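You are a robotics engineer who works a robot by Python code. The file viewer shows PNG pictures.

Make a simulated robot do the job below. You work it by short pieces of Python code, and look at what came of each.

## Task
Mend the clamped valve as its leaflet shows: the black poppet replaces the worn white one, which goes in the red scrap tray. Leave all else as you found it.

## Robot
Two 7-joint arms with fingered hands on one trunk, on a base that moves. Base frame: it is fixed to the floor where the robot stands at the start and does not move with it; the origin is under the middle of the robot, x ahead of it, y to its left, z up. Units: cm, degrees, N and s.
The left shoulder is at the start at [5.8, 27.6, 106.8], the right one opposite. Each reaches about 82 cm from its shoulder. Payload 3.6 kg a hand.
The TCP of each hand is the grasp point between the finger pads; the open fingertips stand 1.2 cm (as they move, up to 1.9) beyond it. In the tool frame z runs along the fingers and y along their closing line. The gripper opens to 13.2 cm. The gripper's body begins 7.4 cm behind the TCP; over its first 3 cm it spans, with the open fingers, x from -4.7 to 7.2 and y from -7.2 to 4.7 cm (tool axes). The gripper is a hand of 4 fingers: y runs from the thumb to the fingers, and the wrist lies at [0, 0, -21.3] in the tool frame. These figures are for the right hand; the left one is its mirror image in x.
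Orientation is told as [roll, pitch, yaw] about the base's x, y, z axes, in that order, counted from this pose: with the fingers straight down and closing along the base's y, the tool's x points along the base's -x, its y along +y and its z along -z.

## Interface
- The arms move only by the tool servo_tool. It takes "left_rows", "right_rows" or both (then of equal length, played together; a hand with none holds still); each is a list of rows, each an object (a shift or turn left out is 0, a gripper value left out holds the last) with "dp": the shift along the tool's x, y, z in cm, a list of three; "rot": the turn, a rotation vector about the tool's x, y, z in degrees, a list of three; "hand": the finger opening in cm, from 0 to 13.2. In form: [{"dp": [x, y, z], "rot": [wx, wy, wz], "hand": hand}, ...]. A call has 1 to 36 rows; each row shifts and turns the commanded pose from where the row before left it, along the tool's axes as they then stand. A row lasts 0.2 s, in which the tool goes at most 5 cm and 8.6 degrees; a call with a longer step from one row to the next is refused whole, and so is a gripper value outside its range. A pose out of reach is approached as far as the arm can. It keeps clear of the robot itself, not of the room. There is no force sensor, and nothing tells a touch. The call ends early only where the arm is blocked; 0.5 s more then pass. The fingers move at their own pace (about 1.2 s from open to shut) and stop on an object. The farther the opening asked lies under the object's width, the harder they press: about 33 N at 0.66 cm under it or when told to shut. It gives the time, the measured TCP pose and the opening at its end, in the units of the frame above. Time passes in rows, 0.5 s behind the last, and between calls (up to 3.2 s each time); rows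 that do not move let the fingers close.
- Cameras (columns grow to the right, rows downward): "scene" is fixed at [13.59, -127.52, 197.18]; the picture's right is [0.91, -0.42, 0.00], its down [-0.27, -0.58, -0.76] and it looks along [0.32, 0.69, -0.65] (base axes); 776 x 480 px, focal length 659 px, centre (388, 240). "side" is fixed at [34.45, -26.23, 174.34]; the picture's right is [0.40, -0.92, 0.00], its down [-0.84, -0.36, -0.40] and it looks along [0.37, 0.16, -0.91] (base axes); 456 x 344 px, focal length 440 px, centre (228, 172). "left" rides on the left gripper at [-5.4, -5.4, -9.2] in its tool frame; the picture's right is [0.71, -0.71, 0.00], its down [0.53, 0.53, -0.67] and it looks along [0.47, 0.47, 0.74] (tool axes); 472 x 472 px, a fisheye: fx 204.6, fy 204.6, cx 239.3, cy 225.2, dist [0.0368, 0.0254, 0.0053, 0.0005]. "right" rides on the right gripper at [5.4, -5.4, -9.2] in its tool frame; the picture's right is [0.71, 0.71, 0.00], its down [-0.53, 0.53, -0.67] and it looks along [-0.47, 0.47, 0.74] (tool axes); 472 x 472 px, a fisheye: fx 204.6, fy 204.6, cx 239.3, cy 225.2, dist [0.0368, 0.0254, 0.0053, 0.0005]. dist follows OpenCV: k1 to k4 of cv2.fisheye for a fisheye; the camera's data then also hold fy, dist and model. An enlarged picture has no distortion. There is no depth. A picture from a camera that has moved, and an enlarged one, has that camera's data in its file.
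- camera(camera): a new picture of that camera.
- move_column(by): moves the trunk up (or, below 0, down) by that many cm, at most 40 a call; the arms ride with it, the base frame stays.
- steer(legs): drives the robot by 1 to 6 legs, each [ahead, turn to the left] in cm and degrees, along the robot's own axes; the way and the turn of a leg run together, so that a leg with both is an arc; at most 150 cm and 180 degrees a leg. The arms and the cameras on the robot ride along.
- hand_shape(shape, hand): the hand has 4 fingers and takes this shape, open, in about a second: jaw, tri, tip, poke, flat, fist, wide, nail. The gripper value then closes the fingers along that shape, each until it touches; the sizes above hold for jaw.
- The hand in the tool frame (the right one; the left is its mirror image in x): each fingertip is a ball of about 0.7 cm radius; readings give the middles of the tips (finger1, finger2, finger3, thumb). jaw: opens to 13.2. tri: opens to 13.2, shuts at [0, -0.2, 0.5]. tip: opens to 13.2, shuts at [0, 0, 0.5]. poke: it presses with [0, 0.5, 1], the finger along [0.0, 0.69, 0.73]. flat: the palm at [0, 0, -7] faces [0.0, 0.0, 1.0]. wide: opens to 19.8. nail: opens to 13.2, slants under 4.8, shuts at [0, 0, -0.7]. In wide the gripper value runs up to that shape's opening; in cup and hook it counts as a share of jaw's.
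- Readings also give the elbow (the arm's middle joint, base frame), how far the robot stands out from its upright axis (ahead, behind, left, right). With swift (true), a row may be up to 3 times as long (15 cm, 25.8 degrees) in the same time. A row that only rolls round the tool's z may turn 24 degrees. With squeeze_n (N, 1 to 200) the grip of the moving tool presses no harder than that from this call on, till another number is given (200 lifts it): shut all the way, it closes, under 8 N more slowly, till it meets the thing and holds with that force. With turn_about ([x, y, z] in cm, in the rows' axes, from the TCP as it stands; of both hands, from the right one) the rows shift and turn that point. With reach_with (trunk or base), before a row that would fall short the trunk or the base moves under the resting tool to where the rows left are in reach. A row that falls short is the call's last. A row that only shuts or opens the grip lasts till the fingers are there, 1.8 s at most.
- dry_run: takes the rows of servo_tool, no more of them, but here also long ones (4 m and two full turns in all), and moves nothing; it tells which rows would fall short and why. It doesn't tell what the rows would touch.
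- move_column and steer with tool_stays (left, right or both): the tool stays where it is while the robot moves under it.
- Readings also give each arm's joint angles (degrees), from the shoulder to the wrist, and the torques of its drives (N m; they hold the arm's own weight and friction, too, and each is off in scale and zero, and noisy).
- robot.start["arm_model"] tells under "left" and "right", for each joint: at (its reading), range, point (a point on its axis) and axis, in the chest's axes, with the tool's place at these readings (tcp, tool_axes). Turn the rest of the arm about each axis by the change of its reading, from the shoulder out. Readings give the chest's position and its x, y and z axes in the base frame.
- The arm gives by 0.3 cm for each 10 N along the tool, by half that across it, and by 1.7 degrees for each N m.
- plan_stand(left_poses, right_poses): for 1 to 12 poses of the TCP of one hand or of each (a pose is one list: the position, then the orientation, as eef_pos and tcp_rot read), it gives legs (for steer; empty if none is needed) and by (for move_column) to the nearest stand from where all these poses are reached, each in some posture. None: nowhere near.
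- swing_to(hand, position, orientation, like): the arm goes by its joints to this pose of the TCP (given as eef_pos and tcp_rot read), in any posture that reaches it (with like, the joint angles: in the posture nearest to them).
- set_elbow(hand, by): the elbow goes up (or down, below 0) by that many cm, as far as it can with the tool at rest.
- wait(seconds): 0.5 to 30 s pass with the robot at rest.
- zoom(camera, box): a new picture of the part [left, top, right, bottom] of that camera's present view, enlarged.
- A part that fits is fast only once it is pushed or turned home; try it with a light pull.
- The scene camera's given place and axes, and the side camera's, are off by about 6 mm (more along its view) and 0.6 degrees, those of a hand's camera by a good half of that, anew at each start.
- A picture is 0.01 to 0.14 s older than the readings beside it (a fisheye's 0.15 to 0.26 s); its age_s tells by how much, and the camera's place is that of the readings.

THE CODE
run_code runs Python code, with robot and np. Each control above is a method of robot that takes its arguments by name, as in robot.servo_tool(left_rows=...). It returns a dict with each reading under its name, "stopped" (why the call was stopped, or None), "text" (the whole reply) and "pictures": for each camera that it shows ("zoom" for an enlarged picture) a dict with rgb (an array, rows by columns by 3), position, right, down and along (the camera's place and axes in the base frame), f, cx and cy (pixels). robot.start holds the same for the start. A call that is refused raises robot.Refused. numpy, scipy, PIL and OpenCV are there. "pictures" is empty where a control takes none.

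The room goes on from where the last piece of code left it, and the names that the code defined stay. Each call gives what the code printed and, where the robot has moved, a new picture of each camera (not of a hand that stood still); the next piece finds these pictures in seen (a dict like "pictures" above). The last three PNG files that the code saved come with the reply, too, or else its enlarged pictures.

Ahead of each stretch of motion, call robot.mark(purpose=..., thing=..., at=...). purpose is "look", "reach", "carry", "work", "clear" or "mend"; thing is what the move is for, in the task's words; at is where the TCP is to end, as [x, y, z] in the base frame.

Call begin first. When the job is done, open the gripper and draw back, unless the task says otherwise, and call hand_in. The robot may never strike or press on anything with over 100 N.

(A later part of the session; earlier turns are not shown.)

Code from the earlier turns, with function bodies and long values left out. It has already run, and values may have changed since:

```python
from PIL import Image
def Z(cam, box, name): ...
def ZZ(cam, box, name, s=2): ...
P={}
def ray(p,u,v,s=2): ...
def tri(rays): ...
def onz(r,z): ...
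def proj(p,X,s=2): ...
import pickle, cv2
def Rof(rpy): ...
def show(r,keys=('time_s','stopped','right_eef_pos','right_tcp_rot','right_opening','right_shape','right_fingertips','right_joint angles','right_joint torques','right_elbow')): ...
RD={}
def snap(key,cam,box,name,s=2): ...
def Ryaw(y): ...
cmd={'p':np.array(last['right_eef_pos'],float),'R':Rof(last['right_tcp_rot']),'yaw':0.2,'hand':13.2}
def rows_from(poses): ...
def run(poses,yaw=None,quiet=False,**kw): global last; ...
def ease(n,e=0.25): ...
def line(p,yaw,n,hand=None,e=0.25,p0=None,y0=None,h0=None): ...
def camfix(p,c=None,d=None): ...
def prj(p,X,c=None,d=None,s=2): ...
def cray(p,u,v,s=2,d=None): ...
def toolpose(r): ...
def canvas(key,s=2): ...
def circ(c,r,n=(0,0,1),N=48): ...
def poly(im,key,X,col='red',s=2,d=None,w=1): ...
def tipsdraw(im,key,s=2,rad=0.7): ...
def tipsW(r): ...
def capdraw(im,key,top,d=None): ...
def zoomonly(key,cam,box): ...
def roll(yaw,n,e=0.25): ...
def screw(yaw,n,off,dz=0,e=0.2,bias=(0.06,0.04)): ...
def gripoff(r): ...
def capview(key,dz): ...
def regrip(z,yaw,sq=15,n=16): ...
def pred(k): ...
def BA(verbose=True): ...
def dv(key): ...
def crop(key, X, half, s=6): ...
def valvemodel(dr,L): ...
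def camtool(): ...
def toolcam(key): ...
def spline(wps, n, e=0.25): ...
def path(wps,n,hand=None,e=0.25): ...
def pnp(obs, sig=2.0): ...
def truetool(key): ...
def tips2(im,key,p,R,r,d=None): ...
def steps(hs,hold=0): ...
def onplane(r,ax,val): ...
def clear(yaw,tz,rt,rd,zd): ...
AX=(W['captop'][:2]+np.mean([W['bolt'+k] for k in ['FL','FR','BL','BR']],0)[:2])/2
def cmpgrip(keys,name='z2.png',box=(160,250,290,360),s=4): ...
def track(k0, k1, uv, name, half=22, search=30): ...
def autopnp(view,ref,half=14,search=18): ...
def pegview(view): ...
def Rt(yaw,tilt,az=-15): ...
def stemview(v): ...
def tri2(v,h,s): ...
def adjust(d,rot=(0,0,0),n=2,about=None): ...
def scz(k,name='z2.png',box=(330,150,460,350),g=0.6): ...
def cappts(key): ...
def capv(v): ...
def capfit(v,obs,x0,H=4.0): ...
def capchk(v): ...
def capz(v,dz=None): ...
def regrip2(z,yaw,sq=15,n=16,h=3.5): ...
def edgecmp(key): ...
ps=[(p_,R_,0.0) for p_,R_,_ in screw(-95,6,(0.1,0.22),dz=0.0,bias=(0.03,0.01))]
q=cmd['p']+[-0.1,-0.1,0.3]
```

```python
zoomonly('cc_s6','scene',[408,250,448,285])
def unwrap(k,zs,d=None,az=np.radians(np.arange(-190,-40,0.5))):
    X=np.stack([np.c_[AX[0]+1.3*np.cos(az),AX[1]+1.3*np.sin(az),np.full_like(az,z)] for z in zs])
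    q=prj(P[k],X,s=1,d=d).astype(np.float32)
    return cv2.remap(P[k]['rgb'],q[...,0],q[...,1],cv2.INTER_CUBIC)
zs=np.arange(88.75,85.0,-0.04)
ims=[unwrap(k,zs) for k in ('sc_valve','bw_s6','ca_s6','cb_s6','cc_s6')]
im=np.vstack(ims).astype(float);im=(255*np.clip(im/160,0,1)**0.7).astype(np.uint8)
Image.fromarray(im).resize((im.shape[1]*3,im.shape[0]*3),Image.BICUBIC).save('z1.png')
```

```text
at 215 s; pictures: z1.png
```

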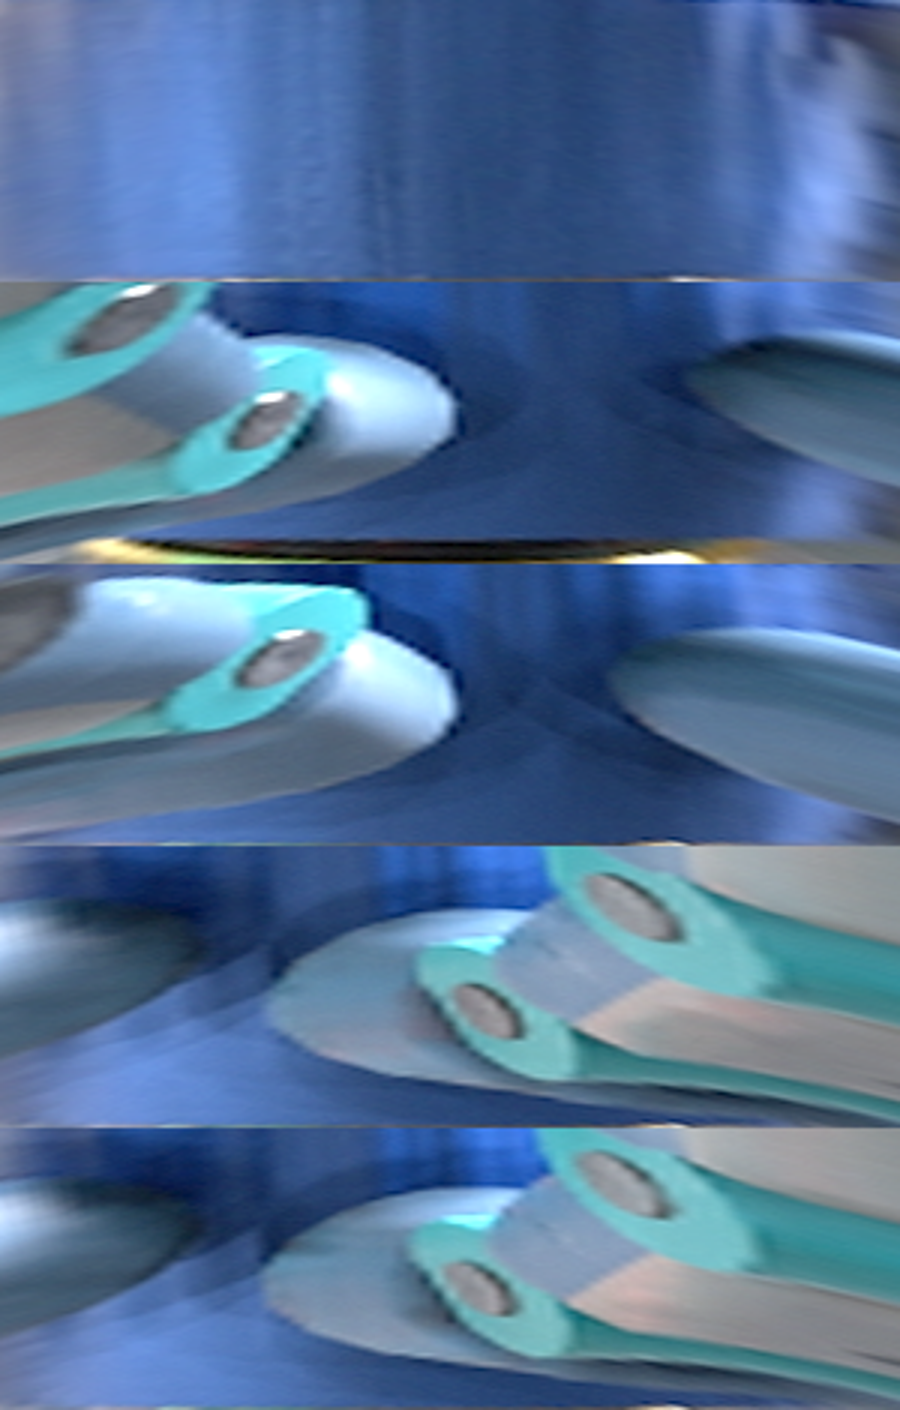

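```python
def patch(k,X,hw=0.5,n=60):
    o,A=camfix(P[k]);g=np.linspace(-hw,hw,n)
    Q=X+g[None,:,None]*A[:,0]+g[:,None,None]*A[:,1]
    q=prj(P[k],Q,s=1).astype(np.float32);return cv2.remap(P[k]['rgb'],q[...,0],q[...,1],cv2.INTER_CUBIC)
Xg=onplane(cray(P['ca_s6'],550+472/1.5,200+928/1.5),2,84.8)
Xb=np.r_[AX,84.98]-1.3*np.array([0.42,0.91,0])
for i in range(3): zoomonly('cc_r%d'%i,'scene',[400,254,458,318])
ks=['sc_valve','ca_ref','cb_ref','cc_ref','cc_r0','cc_r1','by_s6','bz_s6','ca_s6','cb_s6','cc_s6']
r1=np.hstack([patch(k,Xg) for k in ks]);r2=np.hstack([patch(k,Xb) for k in ks])
im=np.vstack([r1,r2]);Image.fromarray(im).resize((int(im.shape[1]*2.4),int(im.shape[0]*2.4)),Image.BICUBIC).save('z1.png')
for k in ks:
    a=patch(k,Xg).astype(float)[...,0];base=np.median(a[45:58,25:45])
    b=patch(k,Xb,0.3).astype(float)[:,10:50].mean(1);c=b[:,2];c=(c-c[-8:].mean())/(c[:8].mean()-c[-8:].mean())
    print(k,'glint',np.round(np.clip(a[15:45,15:45]-1.5*base,0,None).sum()/base,1),'base',base,'edge',np.round(c.sum()*0.01/0.75,3))
```

```text
sc_valve glint 0.1 base 88.0 edge 0.315
ca_ref glint 0.1 base 86.0 edge 0.324
cb_ref glint 0.3 base 83.0 edge 0.323
cc_ref glint 0.3 base 83.0 edge 0.316
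cc_r0 glint 0.3 base 83.0 edge 0.32
cc_r1 glint 0.2 base 83.0 edge 0.324
by_s6 glint 51.9 base 87.0 edge 0.075
bz_s6 glint 18.3 base 86.0 edge 0.234
ca_s6 glint 1.4 base 91.0 edge 0.293
cb_s6 glint 2.1 base 88.0 edge 0.291
cc_s6 glint 2.1 base 88.0 edge 0.3
at 215 s; pictures: z1.png
```

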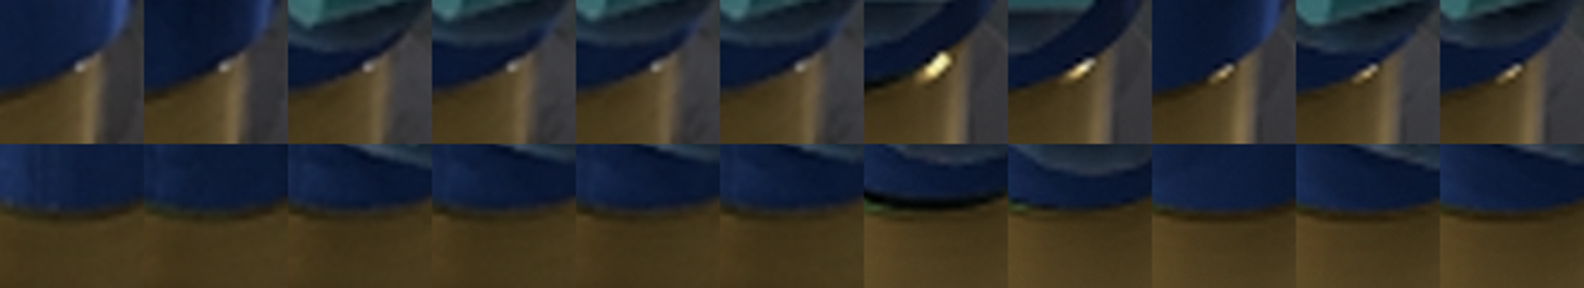

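```python
robot.mark(purpose='clear',thing='blue cap',at=[68.0,-24.0,104.0])
p0=cmd['p'].copy()
ps=[(p0,cmd['R'].copy(),4.5)]
cmd['hand']=4.5
ps+=path([[73.45,-22.35,91.0,-95],[72.0,-22.8,97.0,-95],[68.0,-24.0,104.0,-95]],10,hand=13.2,e=0.3)
print(robot.dry_run(right_rows=rows_from(ps))['text'])
r=run(ps,yaw=-95,squeeze_n=200)
edgecmp('cd_ref')
zoomonly('cd_all','scene',[370,230,570,360]);canvas('cd_all').save('z1.png')
zoomonly('cd_left','scene',[240,110,400,230]);canvas('cd_left').save('z2.png')
```

```text
every row is in reach
right fingertips at the last pose, as now bent (base frame): [[68.1, -22.3, 103.4], [70.0, -24.1, 103.3], [67.8, -25.3, 103.4], [66.8, -23.8, 103.5]]
time_s : 218.2
stopped : None
right_eef_pos : [67.93, -24.07, 103.75]
right_tcp_rot : [0.0, 0.0, -95.1]
right_opening : 13.17
right_shape : jaw
right_fingertips : [[7.3, 0.04, 0.52], [-0.03, 7.33, 0.47], [-7.25, 0.05, 0.57], [-0.02, -7.24, 0.62]]
right_joint angles : [117.8, 66.6, -111.1, 112.2, 114.9, -68.8, 62.1]
right_joint torques : [11.09, 2.44, 4.4, -2.89, 0.0, 0.11, -0.19]
right_elbow : [50.83, -45.65, 134.61]
cmd [ 68. -24. 104.] -95 err [-0.07 -0.07 -0.25] [ 0.   0.  -0.1]
[[ 59.2  198.45 196.47]
 [ 59.25 198.55 196.4 ]] cap above original (cm): [-0.   -0.01  0.  ] px/cm 22.362183692551923
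at 218 s; pictures: scene, right, side, z3.png, z1.png, z2.png
```

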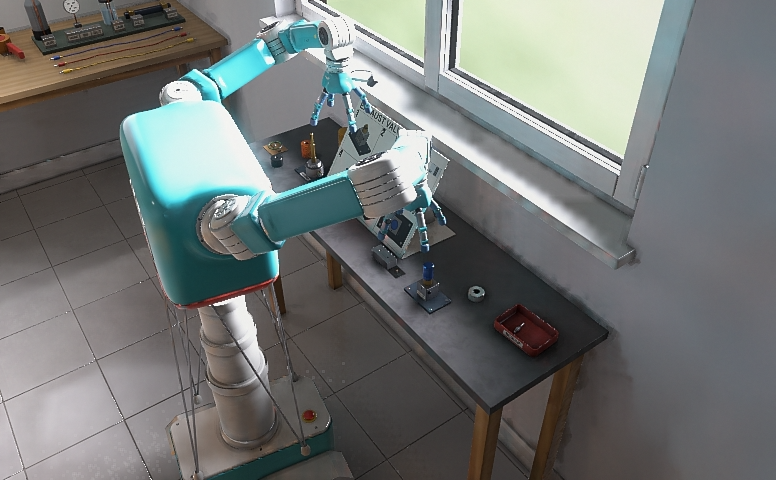

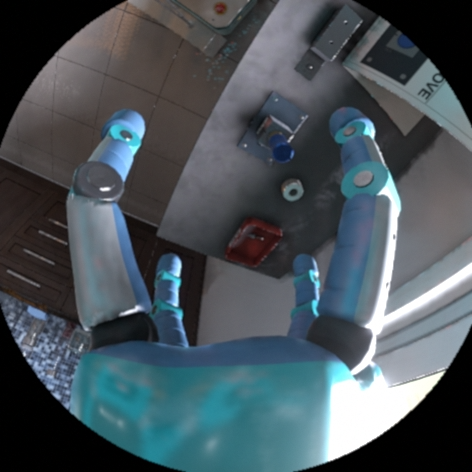

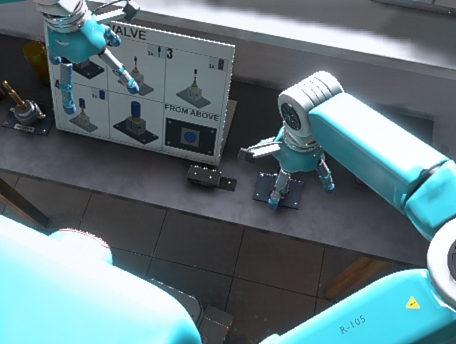

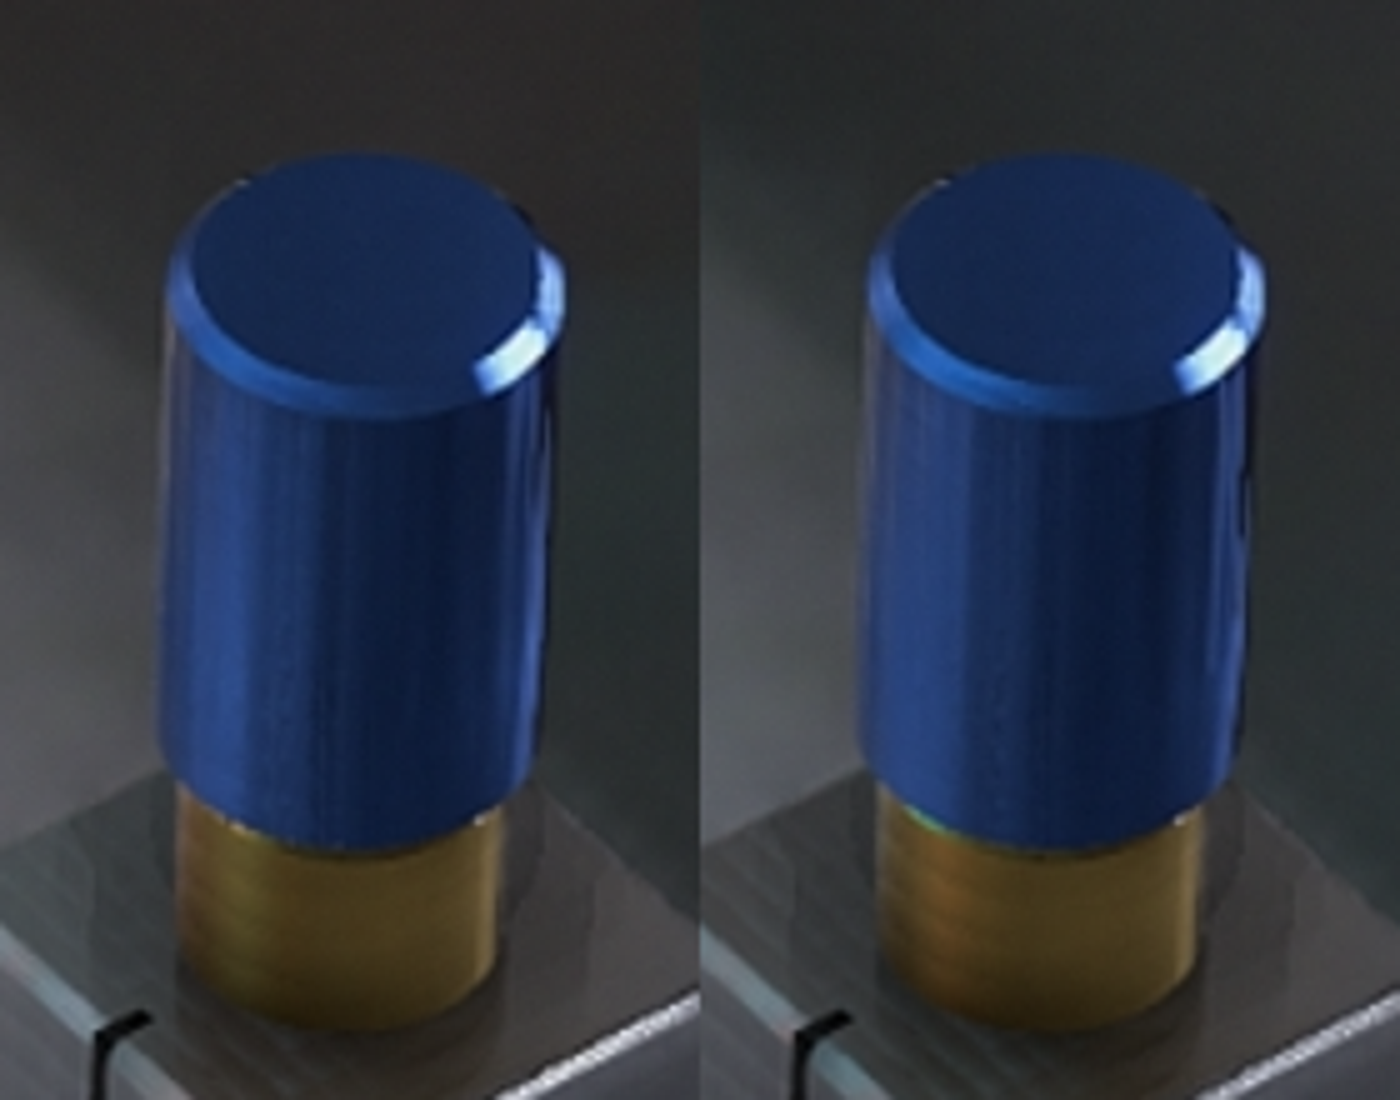

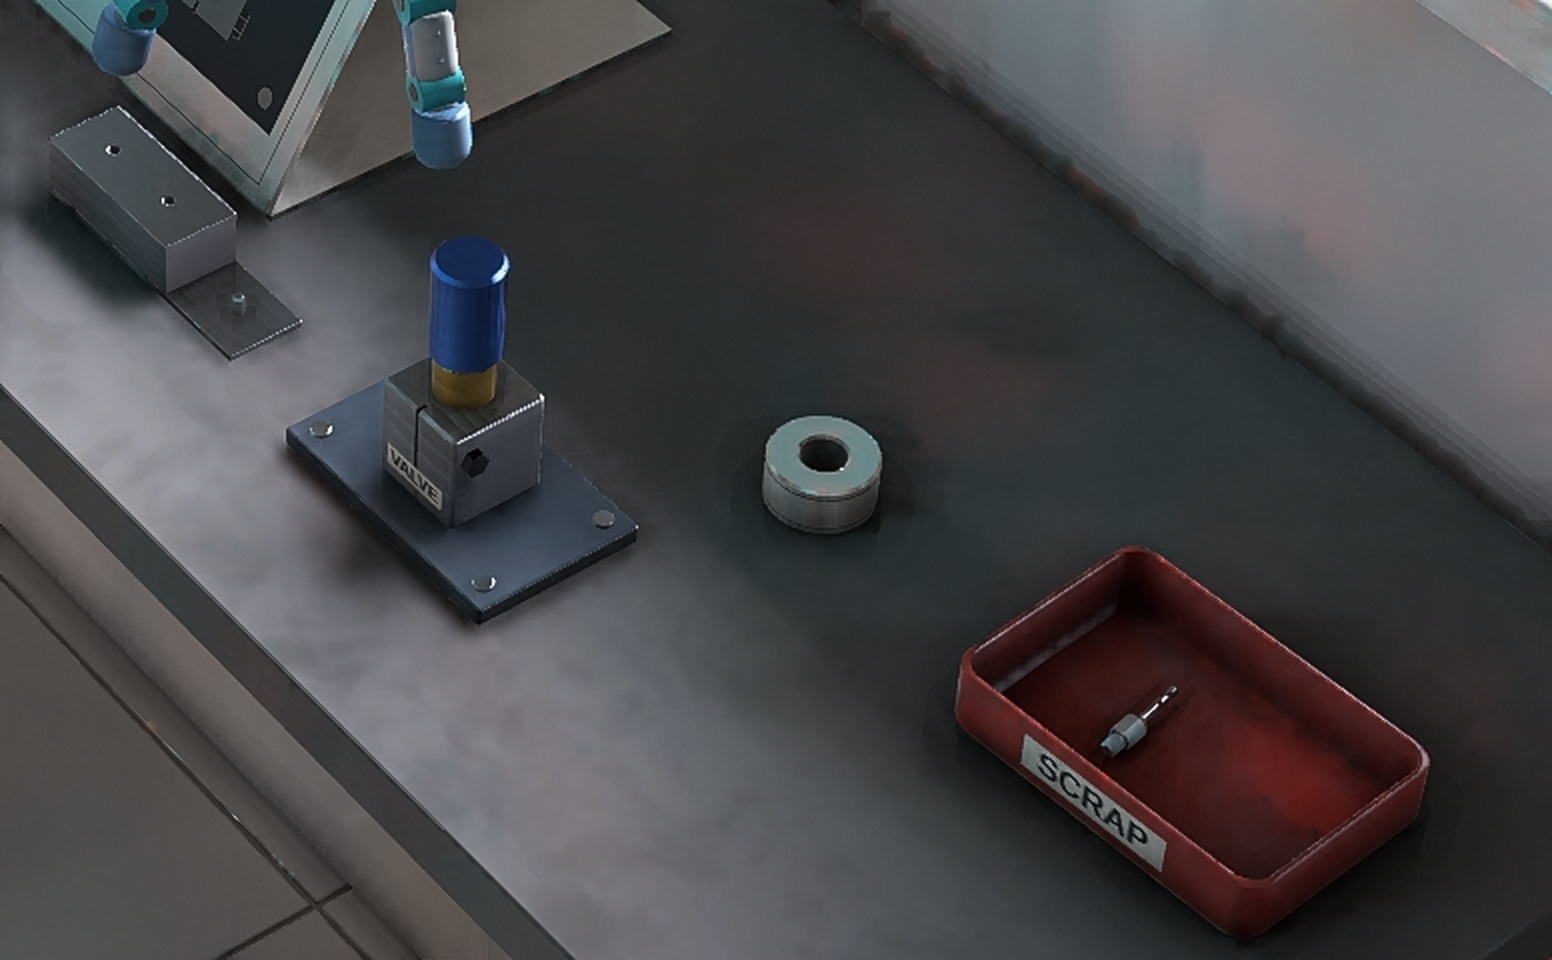

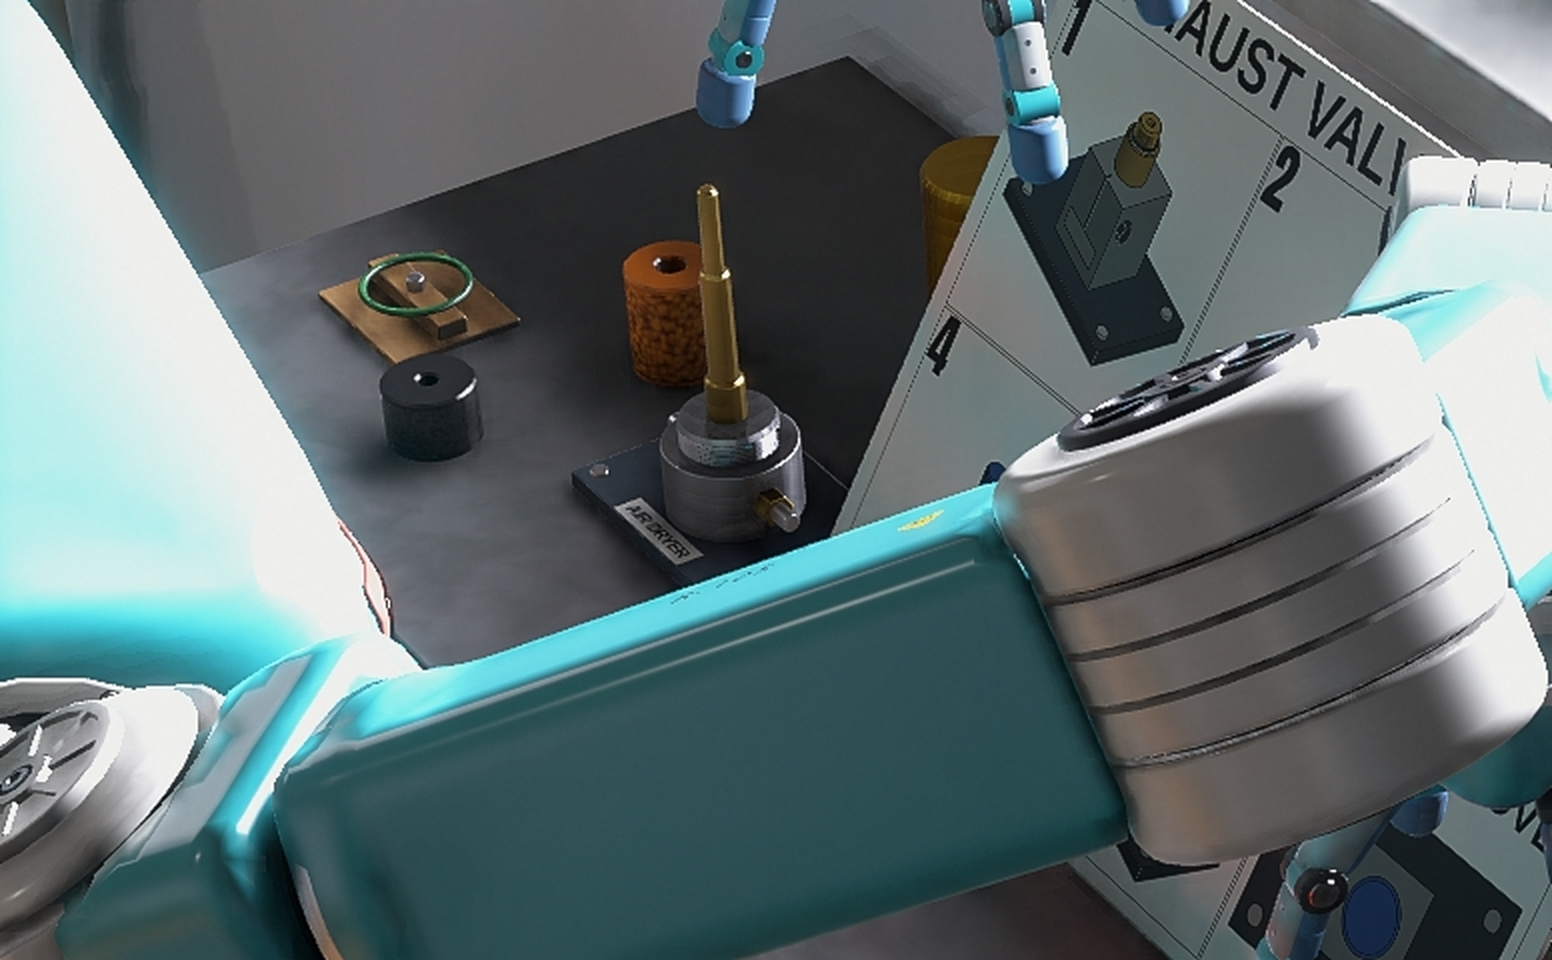

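```python
a=robot.start['pictures']['scene']['rgb'];b=robot.camera(camera='scene')['pictures']['scene']['rgb']
im=np.vstack([a[110:380,240:620],b[110:380,240:620]])
Image.fromarray(im).resize((im.shape[1]*2,im.shape[0]*2),Image.BICUBIC).save('z1.png')
ga,gb=[cv2.cvtColor(x,cv2.COLOR_RGB2GRAY).astype(np.float32) for x in (a,b)]
for n,(u,v,h) in {'holder':(387,261,13),'valve':(428,293,18),'ring':(476,294,11),'tray':(526,330,28),'dryer':(312,165,14),'oring':(275,153,13)}.items():
    m=cv2.matchTemplate(gb[v-h-6:v+h+7,u-h-6:u+h+7],ga[v-h:v+h+1,u-h:u+h+1],cv2.TM_CCOEFF_NORMED);y,x=np.unravel_index(m.argmax(),m.shape);print(n,x-6,y-6,round(float(m.max()),2))
```

```text
holder 0 0 0.9
valve 0 0 0.95
ring 0 0 0.96
tray 0 0 0.87
dryer -4 5 0.25
oring 0 0 0.45
at 218 s; pictures: z1.png
```

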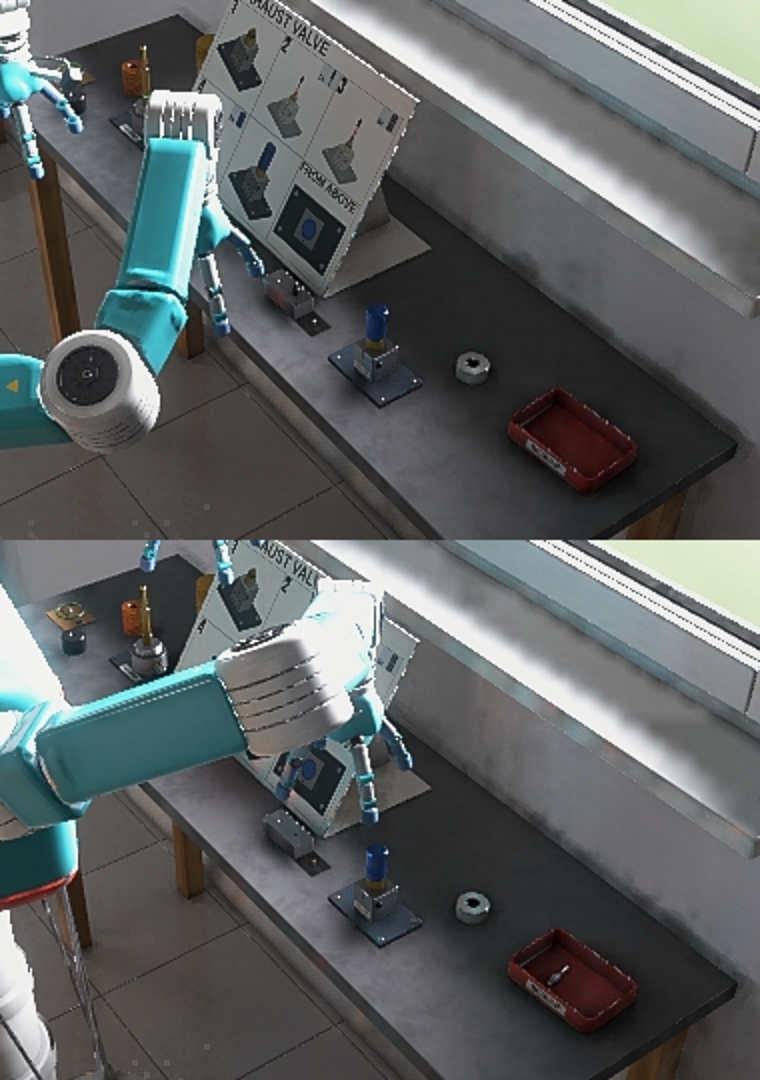

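Request:
hand_in()

```text
Handed in.
```

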